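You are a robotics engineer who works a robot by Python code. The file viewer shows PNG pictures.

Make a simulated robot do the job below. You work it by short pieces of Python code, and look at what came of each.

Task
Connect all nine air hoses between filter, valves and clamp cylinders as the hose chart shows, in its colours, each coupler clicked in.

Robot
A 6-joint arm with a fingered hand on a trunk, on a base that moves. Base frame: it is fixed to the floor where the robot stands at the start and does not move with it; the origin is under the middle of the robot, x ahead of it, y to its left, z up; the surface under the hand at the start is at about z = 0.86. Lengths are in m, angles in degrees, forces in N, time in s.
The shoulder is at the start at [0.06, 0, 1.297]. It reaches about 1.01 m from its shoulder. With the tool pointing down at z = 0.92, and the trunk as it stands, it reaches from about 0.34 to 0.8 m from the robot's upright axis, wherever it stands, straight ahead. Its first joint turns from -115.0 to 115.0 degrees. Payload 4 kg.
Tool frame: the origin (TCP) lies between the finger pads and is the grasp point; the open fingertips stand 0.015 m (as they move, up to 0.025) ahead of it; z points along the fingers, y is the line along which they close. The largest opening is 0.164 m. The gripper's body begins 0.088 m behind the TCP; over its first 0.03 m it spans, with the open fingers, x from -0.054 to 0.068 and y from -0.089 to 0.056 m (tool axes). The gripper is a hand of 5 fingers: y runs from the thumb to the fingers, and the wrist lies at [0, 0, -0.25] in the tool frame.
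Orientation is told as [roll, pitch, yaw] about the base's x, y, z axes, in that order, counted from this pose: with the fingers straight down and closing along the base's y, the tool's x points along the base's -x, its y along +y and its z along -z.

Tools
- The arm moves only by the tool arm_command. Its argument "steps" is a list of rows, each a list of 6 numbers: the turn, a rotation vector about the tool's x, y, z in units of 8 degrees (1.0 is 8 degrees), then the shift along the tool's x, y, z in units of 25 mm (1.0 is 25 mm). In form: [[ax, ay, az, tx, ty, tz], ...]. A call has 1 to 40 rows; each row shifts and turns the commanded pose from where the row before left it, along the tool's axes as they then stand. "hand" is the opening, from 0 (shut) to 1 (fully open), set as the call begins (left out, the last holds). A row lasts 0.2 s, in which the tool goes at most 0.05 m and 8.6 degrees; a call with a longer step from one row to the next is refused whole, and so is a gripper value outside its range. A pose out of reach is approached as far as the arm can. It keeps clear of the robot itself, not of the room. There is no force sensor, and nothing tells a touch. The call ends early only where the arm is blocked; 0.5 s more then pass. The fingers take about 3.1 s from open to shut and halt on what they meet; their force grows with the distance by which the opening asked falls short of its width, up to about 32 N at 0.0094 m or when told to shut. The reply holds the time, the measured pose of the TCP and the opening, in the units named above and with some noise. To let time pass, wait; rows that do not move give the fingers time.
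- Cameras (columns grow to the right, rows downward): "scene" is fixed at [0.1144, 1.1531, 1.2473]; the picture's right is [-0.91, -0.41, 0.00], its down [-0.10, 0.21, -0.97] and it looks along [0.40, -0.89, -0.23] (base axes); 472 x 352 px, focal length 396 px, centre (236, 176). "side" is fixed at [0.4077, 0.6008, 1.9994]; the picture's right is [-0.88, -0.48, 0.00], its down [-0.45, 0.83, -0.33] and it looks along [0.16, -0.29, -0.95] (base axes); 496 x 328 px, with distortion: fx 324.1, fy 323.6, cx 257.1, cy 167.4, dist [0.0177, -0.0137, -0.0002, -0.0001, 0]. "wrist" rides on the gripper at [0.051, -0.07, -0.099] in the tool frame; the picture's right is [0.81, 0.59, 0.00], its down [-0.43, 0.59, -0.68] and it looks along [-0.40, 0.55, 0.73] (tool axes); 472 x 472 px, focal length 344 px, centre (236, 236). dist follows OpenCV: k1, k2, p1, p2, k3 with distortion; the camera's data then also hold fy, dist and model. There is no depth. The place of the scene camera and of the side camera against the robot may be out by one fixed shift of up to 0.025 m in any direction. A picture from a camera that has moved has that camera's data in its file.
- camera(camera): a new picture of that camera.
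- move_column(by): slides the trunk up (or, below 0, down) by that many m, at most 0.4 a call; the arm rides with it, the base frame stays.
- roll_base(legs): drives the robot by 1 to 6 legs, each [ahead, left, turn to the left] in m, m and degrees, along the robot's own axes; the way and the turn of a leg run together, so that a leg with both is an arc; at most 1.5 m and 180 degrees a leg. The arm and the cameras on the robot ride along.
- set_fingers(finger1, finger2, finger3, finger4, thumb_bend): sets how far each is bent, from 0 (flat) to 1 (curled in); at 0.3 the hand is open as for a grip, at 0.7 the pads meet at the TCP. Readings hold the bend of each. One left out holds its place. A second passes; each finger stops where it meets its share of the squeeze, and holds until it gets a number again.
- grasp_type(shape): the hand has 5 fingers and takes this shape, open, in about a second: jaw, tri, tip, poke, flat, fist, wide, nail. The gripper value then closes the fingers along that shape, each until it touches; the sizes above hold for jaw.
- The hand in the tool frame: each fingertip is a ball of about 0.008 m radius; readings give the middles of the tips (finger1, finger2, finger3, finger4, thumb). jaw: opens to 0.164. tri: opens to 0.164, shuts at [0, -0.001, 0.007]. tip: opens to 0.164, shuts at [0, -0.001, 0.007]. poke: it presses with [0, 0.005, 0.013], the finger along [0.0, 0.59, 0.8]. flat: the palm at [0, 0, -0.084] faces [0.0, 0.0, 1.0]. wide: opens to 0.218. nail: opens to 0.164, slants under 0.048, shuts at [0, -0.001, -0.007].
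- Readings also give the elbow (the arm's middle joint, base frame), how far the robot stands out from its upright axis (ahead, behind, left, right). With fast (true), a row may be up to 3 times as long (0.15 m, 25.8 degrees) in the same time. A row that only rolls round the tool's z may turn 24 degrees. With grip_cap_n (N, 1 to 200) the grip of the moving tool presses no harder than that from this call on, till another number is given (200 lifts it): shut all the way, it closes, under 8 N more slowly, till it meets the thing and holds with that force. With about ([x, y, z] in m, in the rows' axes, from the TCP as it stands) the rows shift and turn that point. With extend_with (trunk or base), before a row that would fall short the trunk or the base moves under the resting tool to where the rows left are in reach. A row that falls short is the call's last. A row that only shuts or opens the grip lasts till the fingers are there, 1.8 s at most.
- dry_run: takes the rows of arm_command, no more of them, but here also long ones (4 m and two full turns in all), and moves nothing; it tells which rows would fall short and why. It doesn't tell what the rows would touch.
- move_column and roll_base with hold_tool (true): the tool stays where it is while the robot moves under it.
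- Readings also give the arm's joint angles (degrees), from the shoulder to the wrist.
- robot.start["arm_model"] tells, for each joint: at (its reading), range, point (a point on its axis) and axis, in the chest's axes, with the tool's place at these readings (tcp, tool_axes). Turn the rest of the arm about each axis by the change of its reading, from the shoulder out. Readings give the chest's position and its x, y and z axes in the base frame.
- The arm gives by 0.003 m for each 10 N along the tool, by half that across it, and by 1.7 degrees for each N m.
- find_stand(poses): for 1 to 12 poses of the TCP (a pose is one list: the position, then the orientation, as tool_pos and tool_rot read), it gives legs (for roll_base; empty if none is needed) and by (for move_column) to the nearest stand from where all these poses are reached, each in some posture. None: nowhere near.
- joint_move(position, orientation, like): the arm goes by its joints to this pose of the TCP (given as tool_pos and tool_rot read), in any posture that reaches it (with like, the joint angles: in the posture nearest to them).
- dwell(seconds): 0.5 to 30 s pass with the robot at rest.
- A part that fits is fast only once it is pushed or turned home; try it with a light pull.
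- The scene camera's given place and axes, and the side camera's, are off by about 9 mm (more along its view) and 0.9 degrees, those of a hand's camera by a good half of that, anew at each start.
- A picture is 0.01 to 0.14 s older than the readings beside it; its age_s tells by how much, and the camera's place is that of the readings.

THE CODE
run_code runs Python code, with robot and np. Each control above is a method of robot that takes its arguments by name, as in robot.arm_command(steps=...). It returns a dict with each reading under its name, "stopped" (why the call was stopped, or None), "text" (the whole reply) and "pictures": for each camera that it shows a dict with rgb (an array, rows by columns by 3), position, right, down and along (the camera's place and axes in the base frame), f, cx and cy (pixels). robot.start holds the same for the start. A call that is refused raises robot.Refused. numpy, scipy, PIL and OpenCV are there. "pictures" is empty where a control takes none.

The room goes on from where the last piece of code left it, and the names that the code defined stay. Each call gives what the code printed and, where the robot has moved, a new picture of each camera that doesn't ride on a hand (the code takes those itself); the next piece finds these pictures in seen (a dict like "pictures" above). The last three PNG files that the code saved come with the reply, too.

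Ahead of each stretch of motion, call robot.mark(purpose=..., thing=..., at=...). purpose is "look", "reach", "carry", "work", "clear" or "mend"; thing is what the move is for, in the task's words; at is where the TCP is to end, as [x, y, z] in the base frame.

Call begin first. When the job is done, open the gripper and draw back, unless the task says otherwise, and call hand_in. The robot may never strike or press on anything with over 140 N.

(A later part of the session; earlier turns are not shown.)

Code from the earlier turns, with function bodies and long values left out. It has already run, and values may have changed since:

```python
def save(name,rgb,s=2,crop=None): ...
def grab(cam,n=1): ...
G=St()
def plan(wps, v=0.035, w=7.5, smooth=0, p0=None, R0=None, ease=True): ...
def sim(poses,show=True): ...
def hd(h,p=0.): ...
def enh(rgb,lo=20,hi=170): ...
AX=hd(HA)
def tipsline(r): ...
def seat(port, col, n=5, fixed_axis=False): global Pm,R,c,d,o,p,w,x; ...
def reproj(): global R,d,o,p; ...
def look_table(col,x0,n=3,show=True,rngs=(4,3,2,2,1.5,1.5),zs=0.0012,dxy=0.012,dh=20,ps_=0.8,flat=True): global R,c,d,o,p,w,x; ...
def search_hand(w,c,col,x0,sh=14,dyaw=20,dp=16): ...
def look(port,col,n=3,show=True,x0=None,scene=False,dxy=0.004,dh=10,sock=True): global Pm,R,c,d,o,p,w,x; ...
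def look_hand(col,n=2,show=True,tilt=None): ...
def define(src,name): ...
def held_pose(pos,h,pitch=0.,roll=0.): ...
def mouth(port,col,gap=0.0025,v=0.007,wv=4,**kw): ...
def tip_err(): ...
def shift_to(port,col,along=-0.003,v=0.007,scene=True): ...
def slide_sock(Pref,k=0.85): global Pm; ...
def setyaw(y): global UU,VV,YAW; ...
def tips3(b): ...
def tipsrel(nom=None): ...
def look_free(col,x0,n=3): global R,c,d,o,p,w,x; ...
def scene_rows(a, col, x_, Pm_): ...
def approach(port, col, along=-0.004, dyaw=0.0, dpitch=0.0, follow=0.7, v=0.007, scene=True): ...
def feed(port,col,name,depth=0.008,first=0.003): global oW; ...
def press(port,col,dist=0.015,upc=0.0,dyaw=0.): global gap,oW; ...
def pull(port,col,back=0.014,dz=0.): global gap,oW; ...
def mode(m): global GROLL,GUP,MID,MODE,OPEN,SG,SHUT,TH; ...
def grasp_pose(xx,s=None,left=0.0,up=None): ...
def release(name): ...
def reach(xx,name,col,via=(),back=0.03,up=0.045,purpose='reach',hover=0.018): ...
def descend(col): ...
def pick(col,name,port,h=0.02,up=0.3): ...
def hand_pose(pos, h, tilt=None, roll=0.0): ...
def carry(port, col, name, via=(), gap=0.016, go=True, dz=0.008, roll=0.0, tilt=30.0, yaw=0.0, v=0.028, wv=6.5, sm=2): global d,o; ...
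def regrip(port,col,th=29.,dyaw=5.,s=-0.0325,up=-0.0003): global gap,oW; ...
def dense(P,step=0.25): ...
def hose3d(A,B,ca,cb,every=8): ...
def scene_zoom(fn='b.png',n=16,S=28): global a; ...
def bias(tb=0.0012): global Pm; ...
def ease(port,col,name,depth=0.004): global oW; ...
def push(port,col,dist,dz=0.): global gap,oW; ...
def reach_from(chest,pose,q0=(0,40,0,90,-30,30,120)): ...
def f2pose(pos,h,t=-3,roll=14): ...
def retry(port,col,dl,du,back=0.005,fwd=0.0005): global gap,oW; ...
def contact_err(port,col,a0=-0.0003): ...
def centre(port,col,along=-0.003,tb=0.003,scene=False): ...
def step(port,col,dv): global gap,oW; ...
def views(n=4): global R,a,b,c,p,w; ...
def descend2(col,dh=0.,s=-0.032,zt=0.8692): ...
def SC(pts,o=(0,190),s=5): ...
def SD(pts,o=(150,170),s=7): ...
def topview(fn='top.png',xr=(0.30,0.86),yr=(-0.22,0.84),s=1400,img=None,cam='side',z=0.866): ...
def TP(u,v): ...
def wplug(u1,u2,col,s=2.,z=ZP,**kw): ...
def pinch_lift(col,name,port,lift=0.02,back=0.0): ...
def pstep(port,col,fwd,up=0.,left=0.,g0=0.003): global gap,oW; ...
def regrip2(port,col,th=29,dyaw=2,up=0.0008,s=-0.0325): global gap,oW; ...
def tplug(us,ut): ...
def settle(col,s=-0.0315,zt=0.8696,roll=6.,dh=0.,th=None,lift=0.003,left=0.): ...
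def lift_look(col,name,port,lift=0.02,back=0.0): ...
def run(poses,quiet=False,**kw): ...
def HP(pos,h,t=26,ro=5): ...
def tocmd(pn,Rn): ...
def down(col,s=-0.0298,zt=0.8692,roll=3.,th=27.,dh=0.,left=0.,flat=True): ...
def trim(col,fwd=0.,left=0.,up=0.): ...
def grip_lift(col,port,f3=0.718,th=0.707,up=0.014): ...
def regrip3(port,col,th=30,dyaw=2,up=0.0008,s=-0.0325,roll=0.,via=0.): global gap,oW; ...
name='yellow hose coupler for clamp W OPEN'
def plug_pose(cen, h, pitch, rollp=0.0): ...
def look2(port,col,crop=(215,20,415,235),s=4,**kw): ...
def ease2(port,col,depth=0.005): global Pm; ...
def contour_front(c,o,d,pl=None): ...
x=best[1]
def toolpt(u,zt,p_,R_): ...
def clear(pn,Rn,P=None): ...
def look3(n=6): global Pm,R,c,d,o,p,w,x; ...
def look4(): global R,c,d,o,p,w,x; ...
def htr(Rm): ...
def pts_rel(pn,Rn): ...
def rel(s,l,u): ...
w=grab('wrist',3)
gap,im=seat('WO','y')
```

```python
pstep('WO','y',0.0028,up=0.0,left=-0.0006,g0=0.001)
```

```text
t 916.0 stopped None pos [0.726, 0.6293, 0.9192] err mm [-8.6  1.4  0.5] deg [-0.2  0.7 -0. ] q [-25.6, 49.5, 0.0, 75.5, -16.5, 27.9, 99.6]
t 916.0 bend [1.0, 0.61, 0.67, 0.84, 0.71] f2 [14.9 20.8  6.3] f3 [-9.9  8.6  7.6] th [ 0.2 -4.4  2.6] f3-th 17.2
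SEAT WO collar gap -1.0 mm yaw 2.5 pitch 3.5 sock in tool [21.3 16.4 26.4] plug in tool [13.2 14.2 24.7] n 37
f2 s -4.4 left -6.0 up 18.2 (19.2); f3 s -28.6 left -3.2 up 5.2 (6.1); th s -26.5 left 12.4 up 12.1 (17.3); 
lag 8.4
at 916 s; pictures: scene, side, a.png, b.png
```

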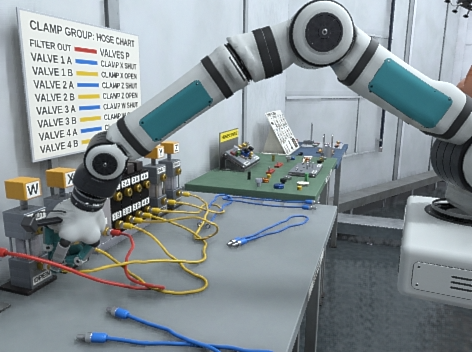

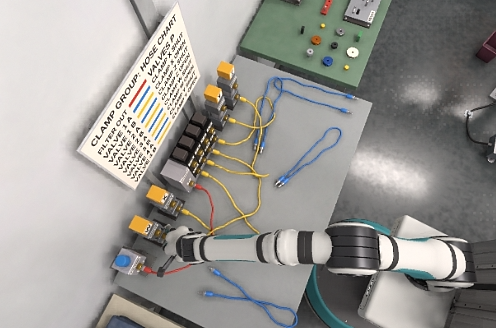

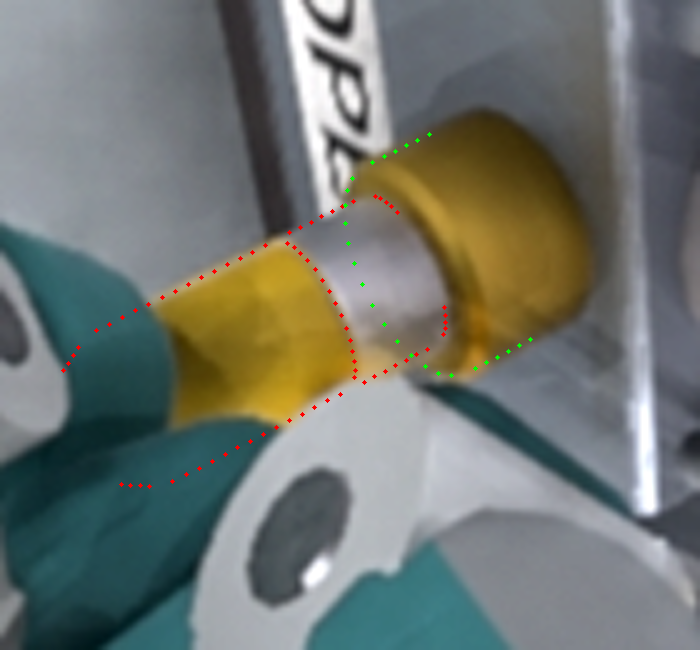

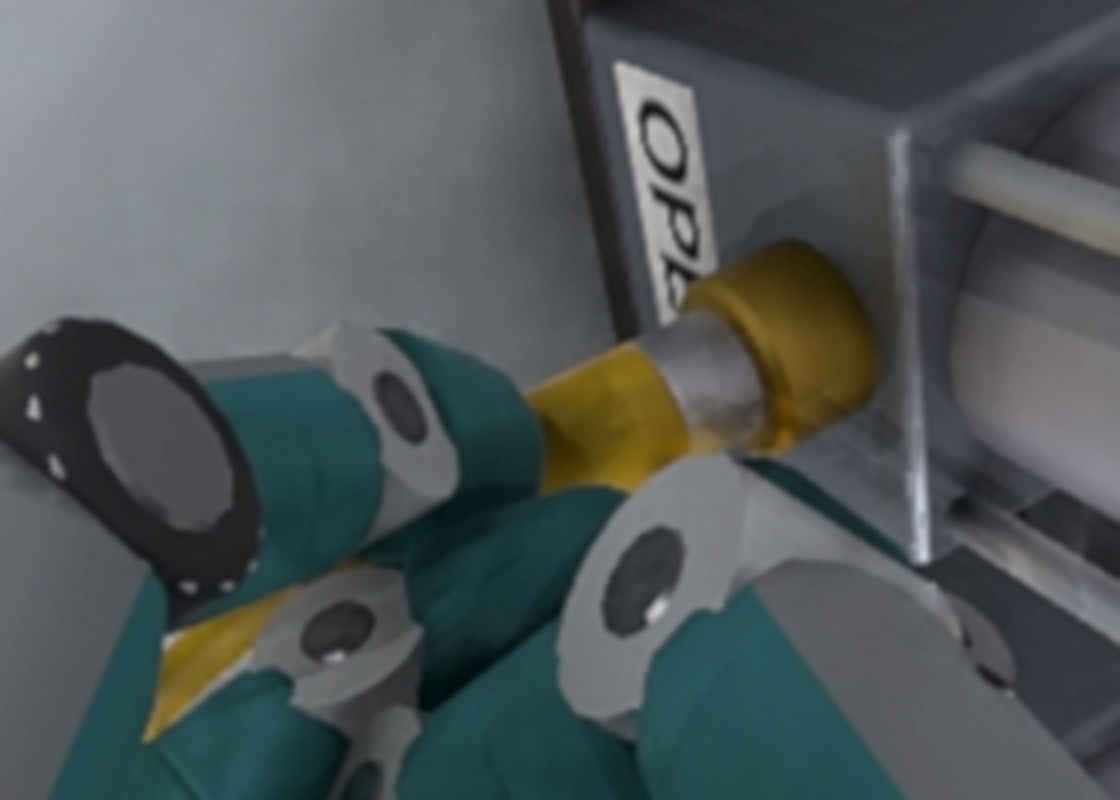

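```python
im=pull('WO','y',back=0.017,dz=-0.001); save('b.png',enh(w['rgb'],5,200),4,(110,90,390,290))
```

```text
t 917.5 stopped None pos [0.7223, 0.6244, 0.9175] err mm [ 4.6 -1.9 -0.2] deg [ 0.1 -0.3 -0.3] q [-25.7, 47.7, 0.0, 78.9, -18.7, 25.4, 102.1]
t 917.5 bend [1.0, 0.61, 0.7, 0.84, 0.69] f2 [14.9 20.8  6.3] f3 [-3.   6.7  7.1] th [-0.2 -7.   1.9] f3-th 14.9
SEAT WO collar gap 1.3 mm yaw -0.4 pitch 0.5 sock in tool [26.8 13.3 27.2] plug in tool [19.5  8.9 21.3] n 53
f2 s -6.7 left -13.4 up 12.8 (18.5); f3 s -25.6 left -7.3 up 1.5 (7.5); th s -30.8 left 6.2 up 5.3 (8.1);
at 917 s; pictures: scene, side, a.png, b.png
```

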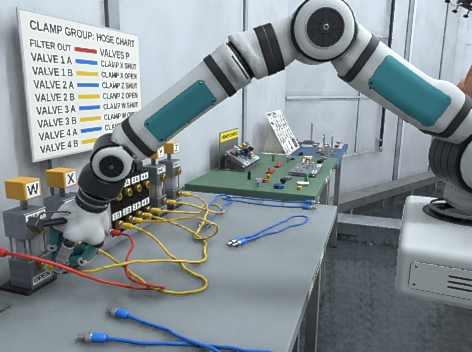

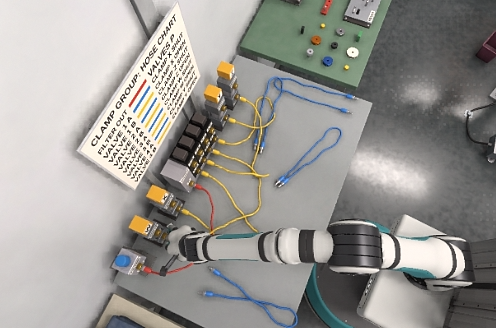

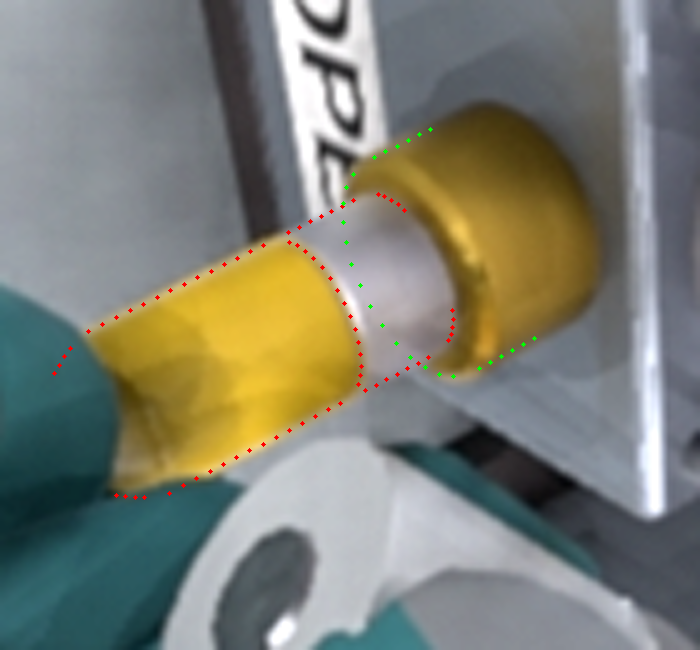

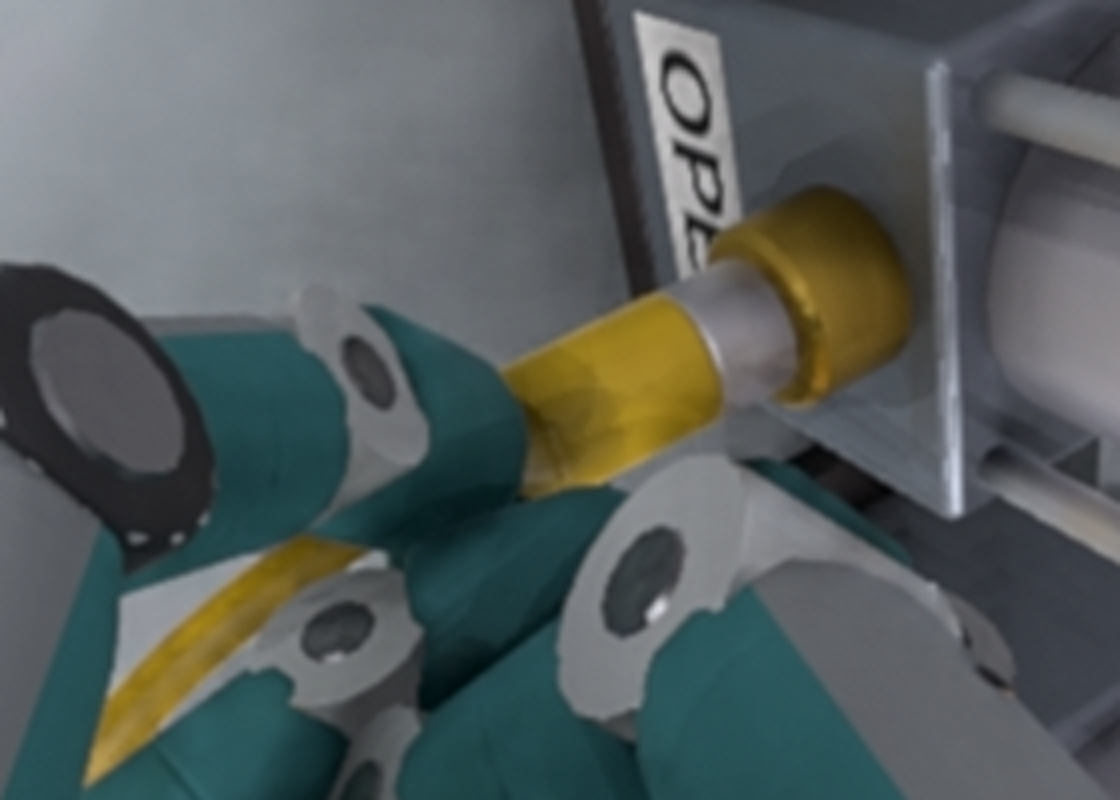

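```python
im=pull('WO','y',back=0.0035)
if gap<0.002:
    release(name); reproj(); gap,im=seat('WO','y')
im=topview(xr=(0.2,0.85),yr=(-0.22,0.82),s=1200)
```

```text
t 918.2 stopped None pos [0.7193, 0.6259, 0.917] err mm [ 5.1 -0.1 -0.7] deg [ 0.2 -0.4 -0.2] q [-25.9, 47.2, 0.0, 79.8, -19.2, 24.8, 102.8]
t 918.2 bend [1.0, 0.61, 0.68, 0.84, 0.76] f2 [14.9 20.8  6.3] f3 [-3.7 11.7  7.6] th [ 0.2 -0.3  2.5] f3-th 13.6
SEAT WO collar gap -0.6 mm yaw 3.7 pitch 2.2 sock in tool [27.9 16.2 28.8] plug in tool [20.3 14.2 25.3] n 49
f2 s -11.5 left -8.2 up 15.3 (17.4); f3 s -29.0 left -5.8 up 4.5 (7.3); th s -31.7 left 6.8 up 9.0 (11.3); 
t 919.4 bend [1.0, 0.61, 0.66, 0.84, 0.67] f2 [14.9 20.8  6.3] f3 [-8.5 13.8  7.5] th [ -0.1 -16.1   7.3] f3-th 31.1
SEAT WO collar gap 0.9 mm yaw 1.2 pitch 1.2 sock in tool [30.  16.2 29.4] plug in tool [22.2 12.7 24.3] n 60
f2 s -11.9 left -10.9 up 13.6 (17.4); f3 s -32.6 left -12.9 up 0.7 (12.9); th s -35.9 left 18.0 up 0.3 (18.0);
at 919 s; pictures: scene, side, a.png, top.png
```

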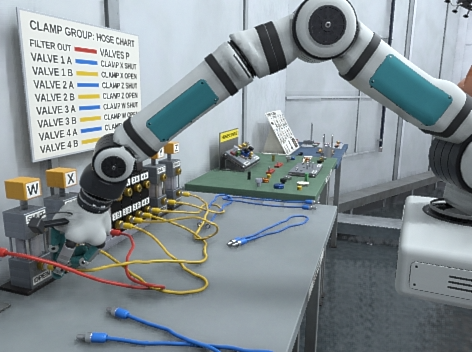

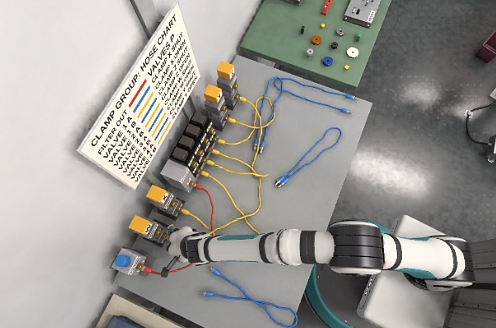

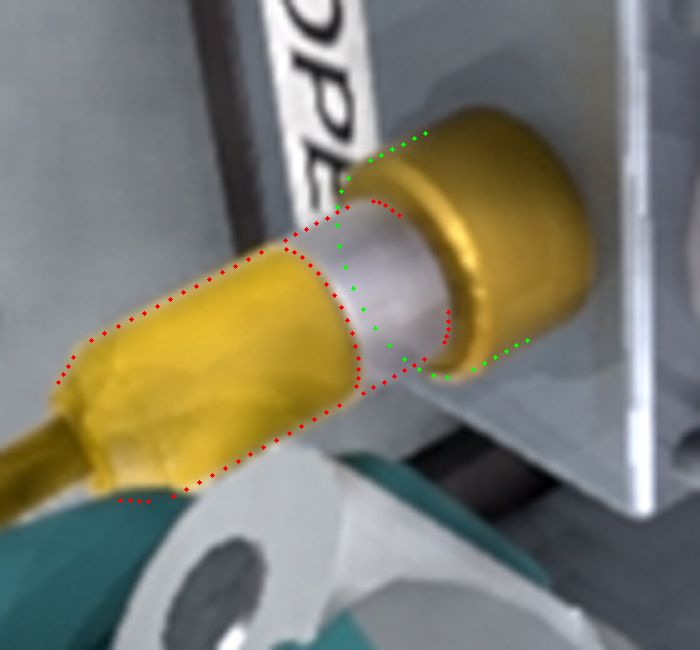

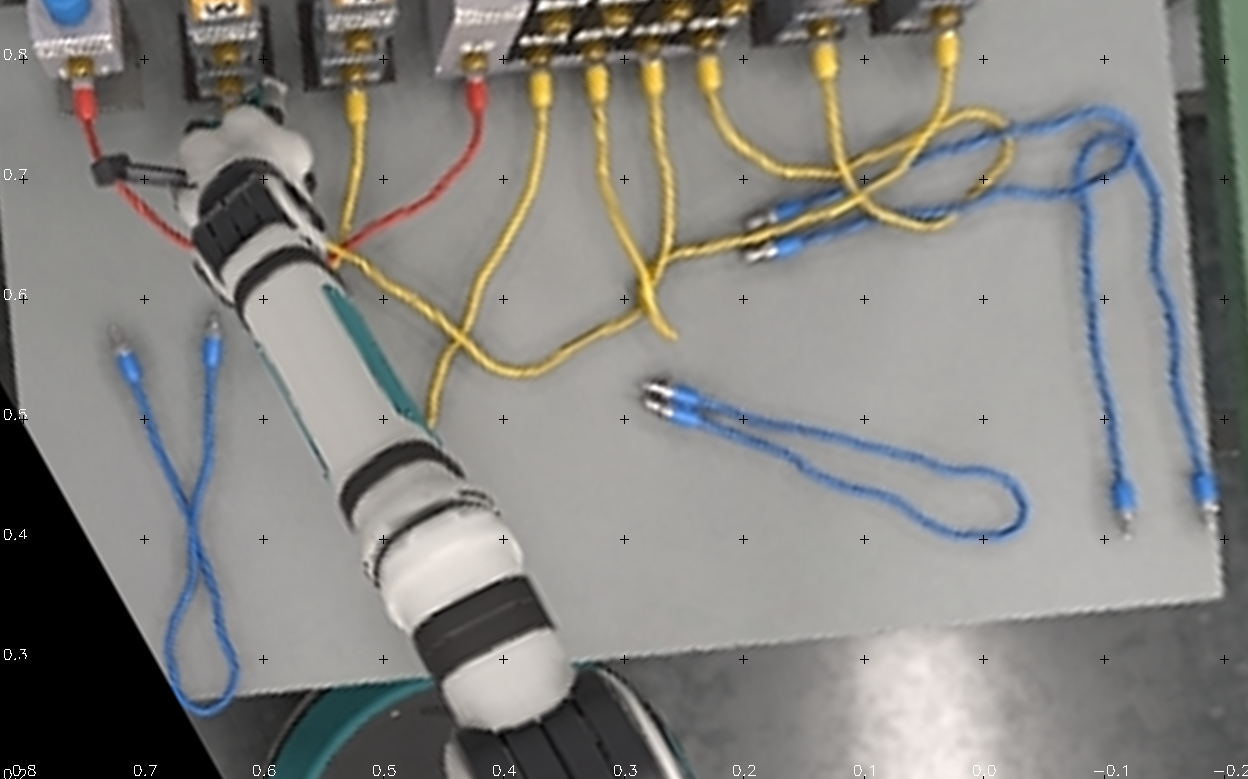

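```python
im=topview(xr=(0.22,0.66),yr=(0.50,0.82),s=2500)
```

```text
at 919 s; pictures: top.png
```

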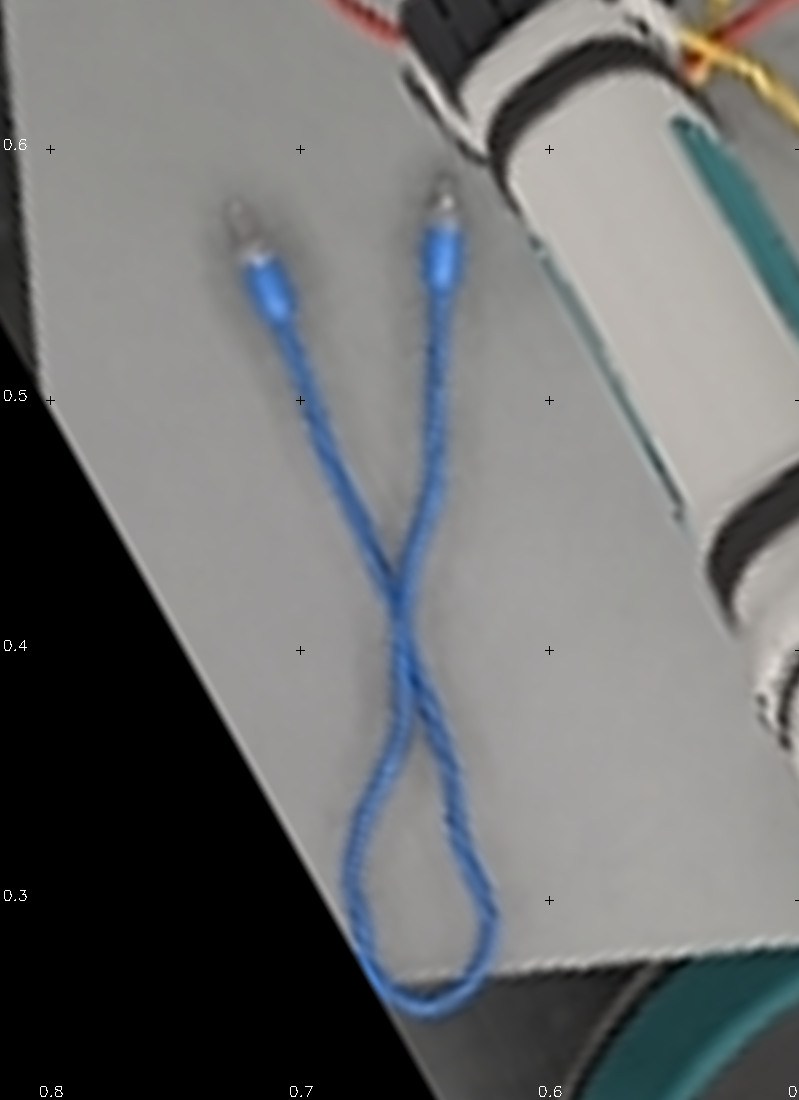

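```python
name='blue hose coupler for valve 1 A'
xx=tplug((442,257),(445,180)); print(xx)
pg,Rg=hand_pose(xx[:3]-0.033*hd(xx[3])+[0,0,0.022],xx[3],27,3)
robot.mark(purpose='reach',thing=name,at=[float(v) for v in pg-[0,0,0.022]])
wps=[(G.p-AX*0.004+[0,0,0.025],G.R,0.010),(G.p-AX*0.03+[0,0,0.075],G.R,0.02),(np.array([0.60,0.635,0.995]),Rg,0.03),(pg+[0.004,0,0.06],Rg,0.03),(pg,Rg,0.015)]
ps=plan(wps,smooth=1.5); Q,e=sim(ps); print(np.array([a[0] for a in ps]).round(3))
r=run(ps); tipsline(r); look_table('b',xx,dxy=0.008,dh=12,zs=0.002,ps_=3); print(x); print(tipsrel().round(1))
```

```text
[ 0.56869128  0.64275229  0.8685479  -2.23117461  0.        ]
rows 17 min [-38.  26.   0.  80. -45.  21. 102.] max [-26.  47.   0. 109. -18.  31. 153.] end [-38.  32.   0. 109. -45.  21. 153.] err 0.0 maxstep 8.5
[[0.714 0.626 0.921]
 [0.712 0.626 0.929]
 [0.711 0.626 0.939]
 [0.705 0.625 0.952]
 [0.697 0.624 0.968]
 [0.688 0.624 0.984]
 [0.669 0.625 0.993]
 [0.642 0.629 0.994]
 [0.614 0.633 0.994]
 [0.588 0.637 0.987]
 [0.563 0.64  0.973]
 [0.544 0.643 0.958]
 [0.538 0.644 0.944]
 [0.537 0.644 0.93 ]
 [0.536 0.644 0.915]
 [0.536 0.644 0.903]
 [0.535 0.644 0.898]]
t 923.2 stopped None pos [0.5381, 0.6426, 0.8966] err mm [ 2.8 -0.9 -1.6] deg [ 0.2  0.  -0.1] q [-37.6, 32.5, 0.0, 109.2, -45.3, 21.1, 153.1]
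t 923.2 bend [1.0, 0.61, 0.66, 0.84, 0.67] f2 [14.9 20.8  6.3] f3 [-8.5 13.8  7.5] th [ -0.1 -16.1   7.3] f3-th 31.1
off [ 3.4 -0.3 -1.6] fit [0.5677 0.6478 0.8712] [-3.5 -0.8] {'s': (27, -0.07), 'f': (15, 0.07), 'h': (0, None), 'c': (14, 0.0), 'n': (20, 0.12), 'e': (10, -0.21), 't': (7, 0.1)} sd [0.2  0.24 0.45 0.22 0.41]
a.png crop (90, 20, 400, 300) s 3
[ 0.56769155  0.64783018  0.87119106 -3.47460288 -0.84867622]
[[ -7.6 -21.3  28.1]
 [-28.6 -21.6  15.6]
 [-30.4   9.4  17. ]]
at 923 s; pictures: scene, side, a.png
```

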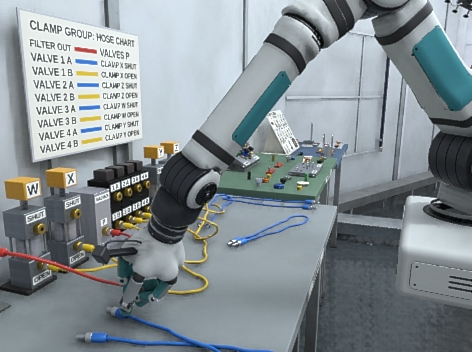

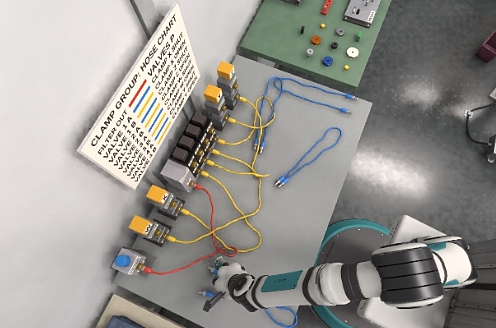

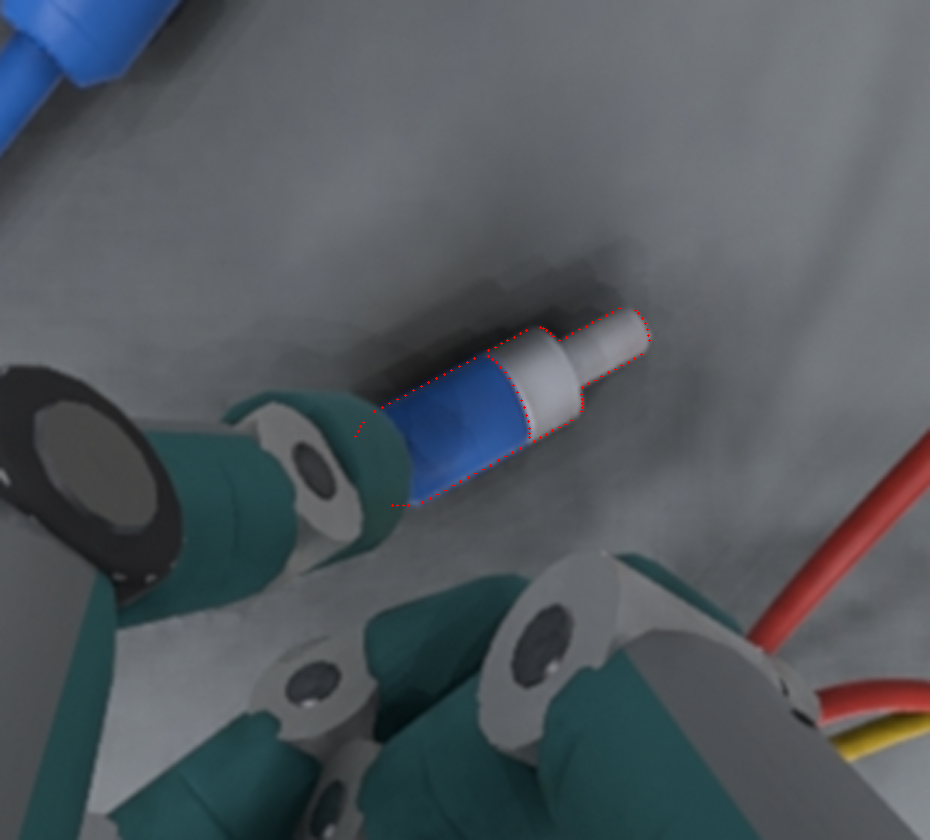

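```python
down('b',s=-0.0298,zt=0.8715,roll=3)
```

```text
t 924.4 stopped None pos [0.5377, 0.6489, 0.8819] err mm [ 3.6 -0.5  1.1] deg [0.2 0.  0. ] q [-38.5, 34.9, 0.0, 108.1, -48.1, 21.1, 157.7]
t 924.4 bend [1.0, 0.61, 0.66, 0.84, 0.67] f2 [14.9 20.8  6.3] f3 [-8.5 13.8  7.5] th [ -0.1 -16.1   7.3] f3-th 31.1
off [3.2 0.2 0.7] fit [0.5679 0.6472 0.8708] [-3.4 -0.7] {'s': (28, -0.1), 'f': (15, 0.2), 'h': (5, 0.21), 'c': (14, -0.12), 'n': (19, 0.12), 'e': (10, -0.13), 't': (7, 0.1)} sd [0.16 0.22 0.34 0.22 0.35]
a.png crop (90, 20, 400, 300) s 3
[[-30.7, -14.7, 1.0], [-32.0, 16.3, 2.3]] [[-32.2, -13.6, 0.8], [-31.6, 15.1, 2.7]] z 0.8738
at 924 s; pictures: scene, side, a.png
```

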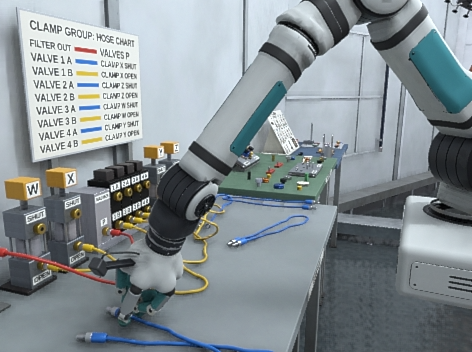

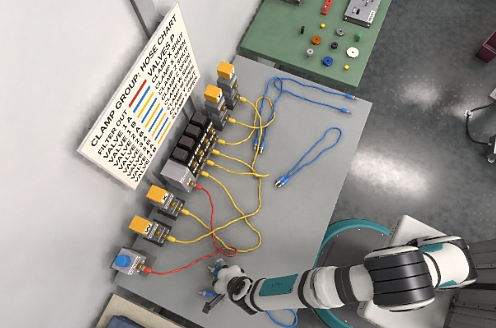

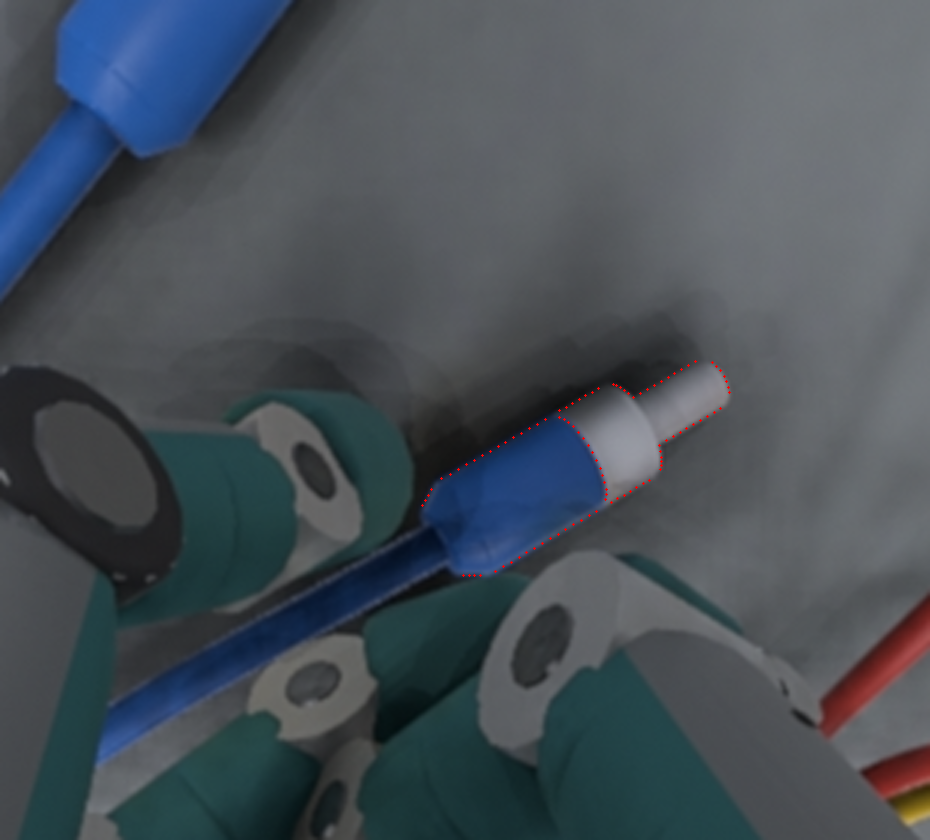

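```python
trim('b',fwd=0.0015,left=-0.0007,up=-0.0016)
```

```text
t 925.2 stopped None pos [0.5379, 0.6474, 0.8789] err mm [ 2.4 -1.2 -0.3] deg [ 0.2  0.  -0.1] q [-38.3, 35.1, 0.0, 108.0, -48.4, 20.9, 157.8]
t 925.2 bend [1.0, 0.61, 0.66, 0.84, 0.67] f2 [14.9 20.8  6.3] f3 [-8.5 13.8  7.5] th [ -0.1 -16.1   7.3] f3-th 31.1
off [ 2.4 -0.4  0.3] fit [0.567  0.6471 0.8706] [-3.4 -0.7] {'s': (27, -0.12), 'f': (15, 0.22), 'h': (3, 0.27), 'c': (14, -0.04), 'n': (20, 0.06), 'e': (10, -0.2), 't': (7, 0.08)} sd [0.16 0.22 0.34 0.21 0.34]
a.png crop (90, 20, 400, 300) s 3
[[-29.1, -15.9, -0.7], [-30.3, 15.1, 0.6]] [[-30.6, -14.9, -0.9], [-30.0, 13.8, 1.0]] z 0.8719
at 925 s; pictures: scene, side, a.png
```

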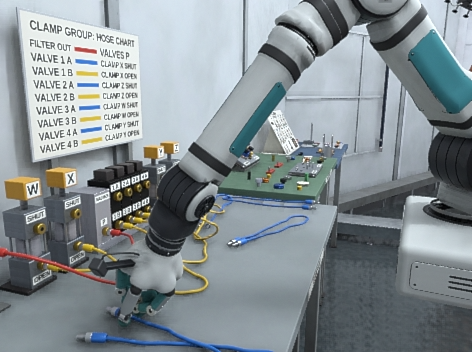

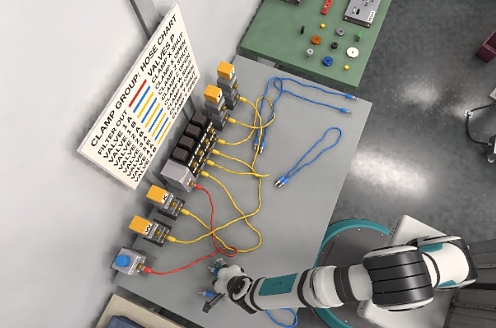

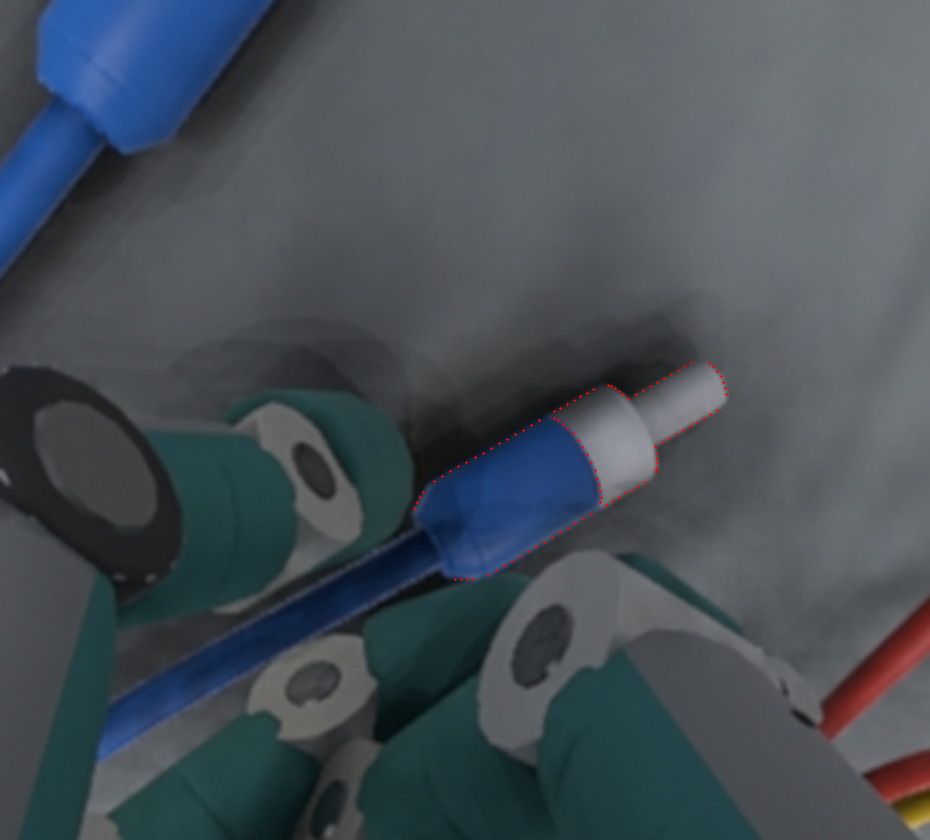

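```python
trim('b',fwd=0.0,left=-0.0005,up=-0.0017)
```

```text
t 925.8 stopped None pos [0.539, 0.6484, 0.8779] err mm [3.5 0.3 0.4] deg [ 0.2  0.  -0.1] q [-38.2, 35.4, 0.0, 107.9, -48.7, 20.8, 158.1]
t 925.8 bend [1.0, 0.61, 0.67, 0.84, 0.67] f2 [14.9 20.8  6.3] f3 [-8.  12.9  5.2] th [ -0.1 -16.1   7.3] f3-th 30.1
off [3.2 0.5 0.6] fit [0.5675 0.6478 0.8703] [-3.4 -0.9] {'s': (27, -0.07), 'f': (15, 0.21), 'h': (4, 0.3), 'c': (14, -0.12), 'n': (20, 0.1), 'e': (10, -0.22), 't': (7, 0.12)} sd [0.16 0.21 0.33 0.21 0.34]
a.png crop (90, 20, 400, 300) s 3
[[-29.7, -15.3, 0.2], [-30.0, 14.8, -0.7]] [[-30.3, -15.1, -2.1], [-29.7, 13.6, -0.2]] z 0.8704
at 926 s; pictures: scene, side, a.png
```

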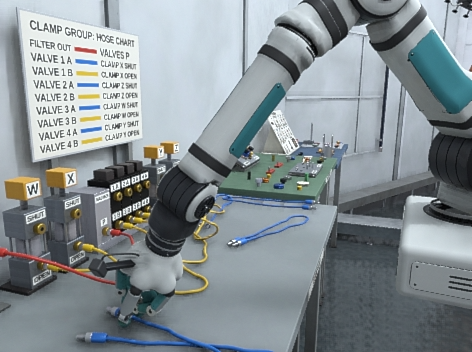

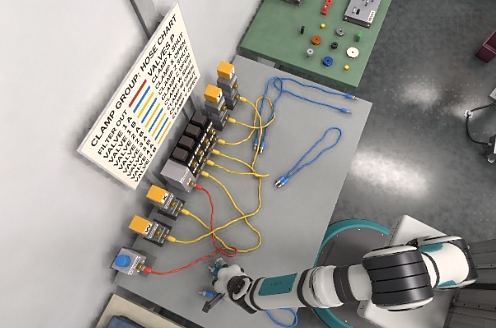

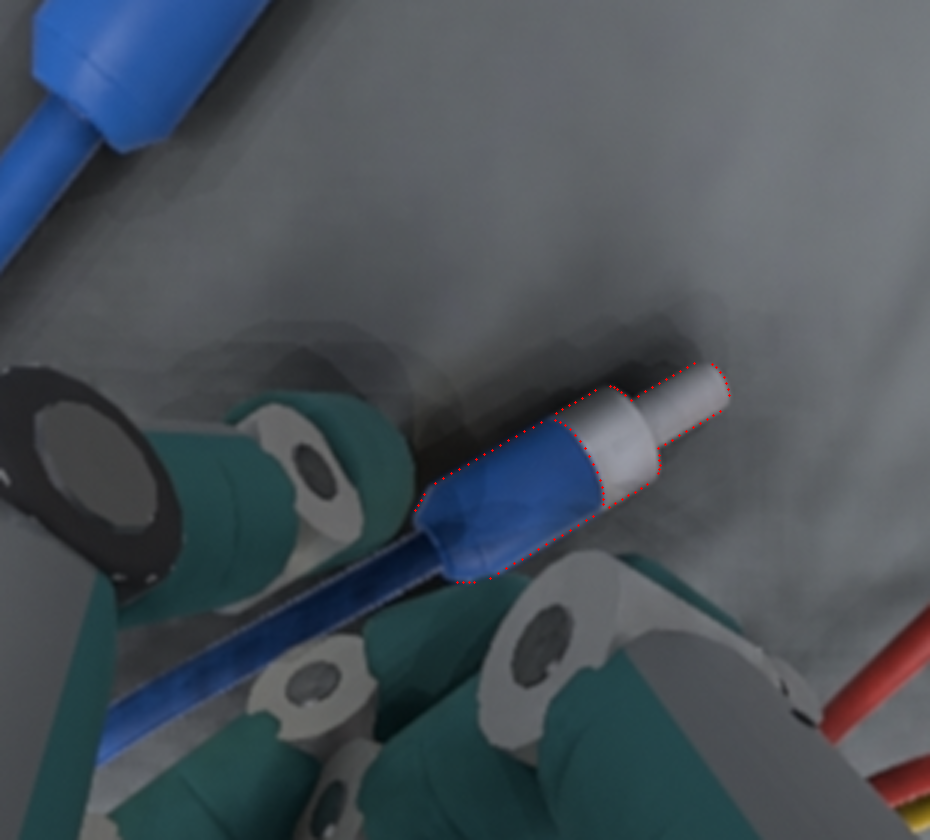

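```python
grip_lift('b','A1')
```

```text
t 927.1 bend [1.0, 0.61, 0.7, 0.84, 0.7] f2 [14.9 20.8  6.3] f3 [-6.2  6.1  6.7] th [-0.4 -9.8  7.1] f3-th 16.9
t 928.3 stopped None pos [0.5384, 0.6475, 0.8908] err mm [ 2.9 -0.6 -0.7] deg [ 0.3  0.  -0. ] q [-38.3, 33.7, 0.0, 108.2, -46.0, 21.7, 155.4]
t 928.3 bend [1.0, 0.61, 0.69, 0.84, 0.7] f2 [14.9 20.8  6.3] f3 [-6.2  6.1  6.7] th [ -0.1 -10.1   8. ] f3-th 17.4
costs [(39.8, np.float64(-10.6)), (39.8, np.float64(-10.7)), (39.9, np.float64(-10.6)), (40.0, np.float64(-10.6)), (40.0, np.float64(-10.6))] fit [0.5682 0.6455 0.8771] [ -8.6 -10.6] {'s': (27, -0.08), 'f': (14, 0.06), 'h': (4, -0.09), 'c': (13, 0.28), 'n': (18, 0.27), 'e': (10, -0.09), 't': (7, 0.06)} sd [0.17 0.25 0.38 0.2  0.28]
inhand [18.5  8.3 26. ] tilt 37.3 yaw -5.8
f2 s -10.2 left -14.1 up 16.0 (21.3); f3 s -30.2 left -8.6 up 0.7 (8.6); th s -30.5 left 8.7 up 0.2 (8.7);
at 928 s; pictures: scene, side, a.png, c.png
```

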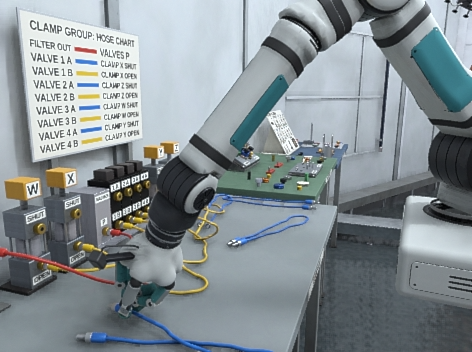

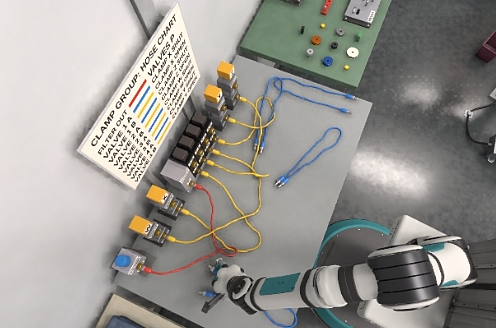

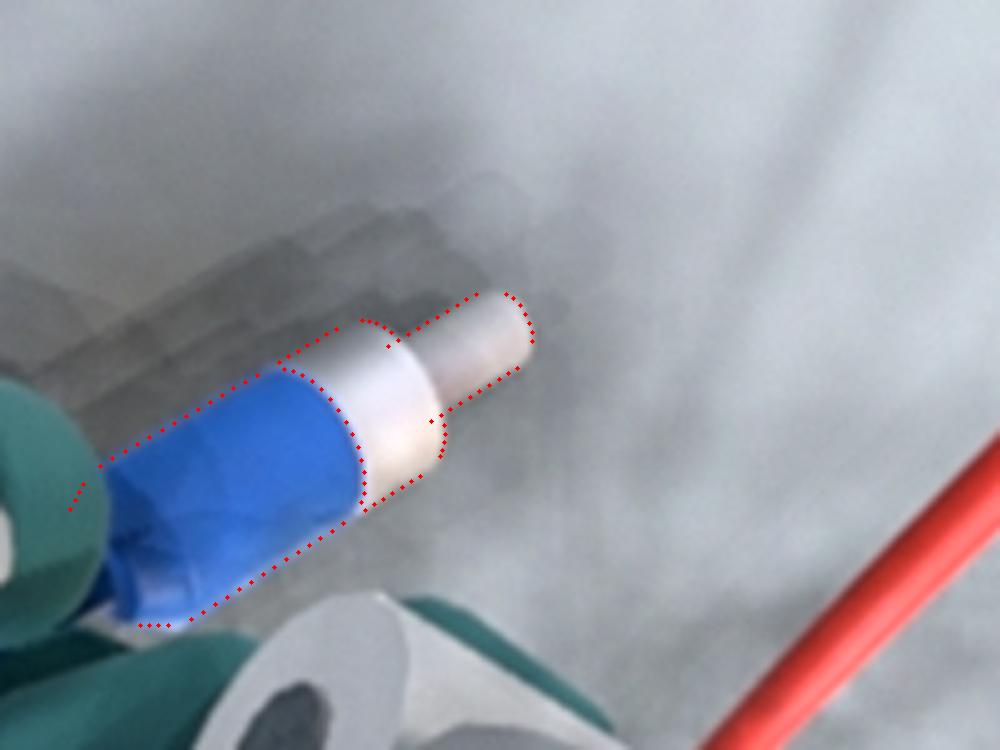

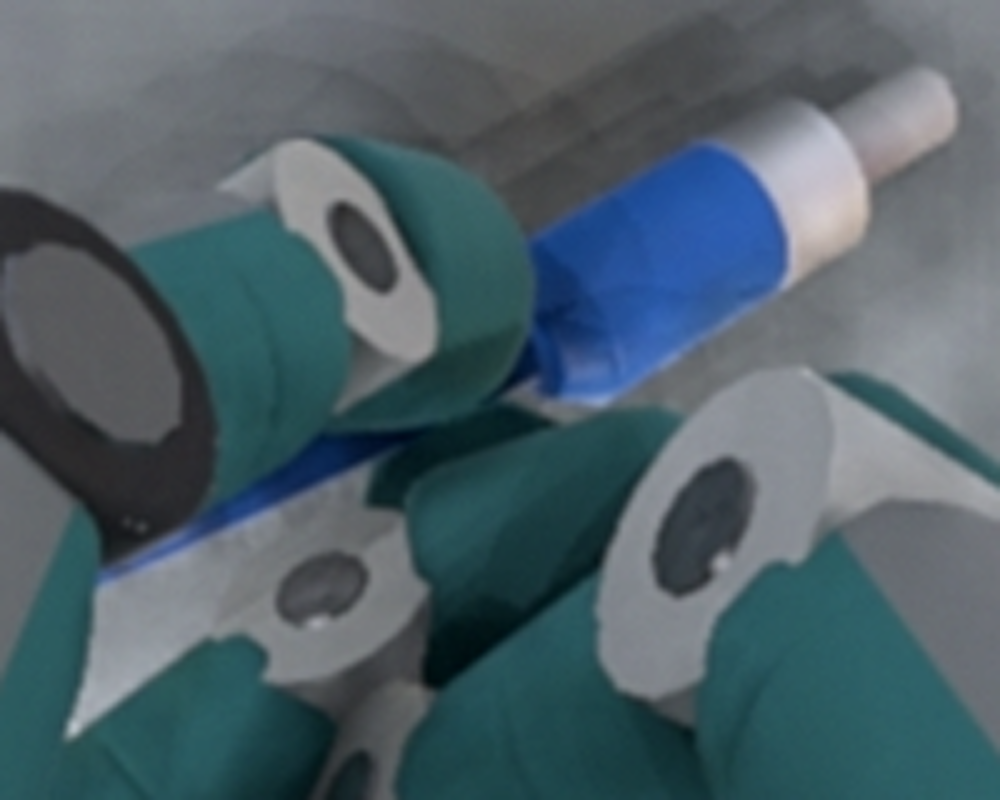

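```python
for hs in [(-8,-22,-32),(-6,-16,-25)]:
    wps=[hand_pose([0.532,0.62,0.915],hs[0],28,2),hand_pose([0.505,0.52,0.955],hs[1],30,0),hand_pose([0.51,0.39,0.96],hs[2],30,0)]
    ps=plan(wps,v=0.022,w=4.5,smooth=2); Q,e=sim(ps)
```

```text
rows 16 min [-38.  13.   0. 108. -52.  23. 156.] max [-19.  33.   0. 128. -46.  32. 169.] end [-19.  13.   0. 128. -52.  29. 167.] err 0.0 maxstep 2.4
rows 16 min [-38.  11.   0. 108. -53.  22. 155.] max [-17.  33.   0. 130. -46.  28. 164.] end [-17.  11.   0. 130. -53.  25. 161.] err 0.0 maxstep 2.5
at 928 s; pictures: none, as the robot has not moved
```

```python
wps=[hand_pose([0.532,0.62,0.915],-7,28,2),hand_pose([0.505,0.52,0.955],-20,30,0),hand_pose([0.51,0.39,0.96],-30,30,0)]
ps=plan(wps,v=0.022,w=4.5,smooth=2); r=run(ps); tipsline(r)
look(None,'b',dxy=0.008,dh=20); a=grab('scene',4); save('b.png',a['rgb'],3.5,(0,130,400,352)); im=topview(xr=(0.2,0.85),yr=(0.1,0.82),s=1400)
```

```text
t 931.8 stopped None pos [0.5103, 0.3898, 0.9663] err mm [ 1.1 -0.5 -1.3] deg [0.1 0.3 0. ] q [-18.1, 12.4, 0.0, 128.6, -52.1, 27.8, 164.7]
t 931.8 bend [1.0, 0.61, 0.69, 0.84, 0.7] f2 [14.9 20.8  6.3] f3 [-6.2  6.1  6.7] th [ -0.1 -10.1   8. ] f3-th 17.4
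costs [(63.8, np.float64(8.3)), (64.0, np.float64(8.5)), (64.1, np.float64(8.4)), (64.2, np.float64(12.0)), (65.2, np.float64(8.2))] fit [0.5344 0.3687 0.9597] [-42.7   8.2] {'s': (16, 0.07), 'f': (15, -0.03), 'h': (3, -0.17), 'c': (14, 0.06), 'n': (20, -0.23), 'e': (10, -0.02), 't': (7, 0.09)} sd [0.08 0.48 0.49 0.24 0.46]
inhand [19.8 14.1 21. ] tilt 21.4 yaw -12.7
f2 s -5.9 left -9.4 up 12.7 (15.8); f3 s -29.7 left -7.1 up 3.4 (7.9); th s -32.3 left 10.0 up 2.5 (10.3);
at 932 s; pictures: scene, side, a.png, b.png, top.png
```

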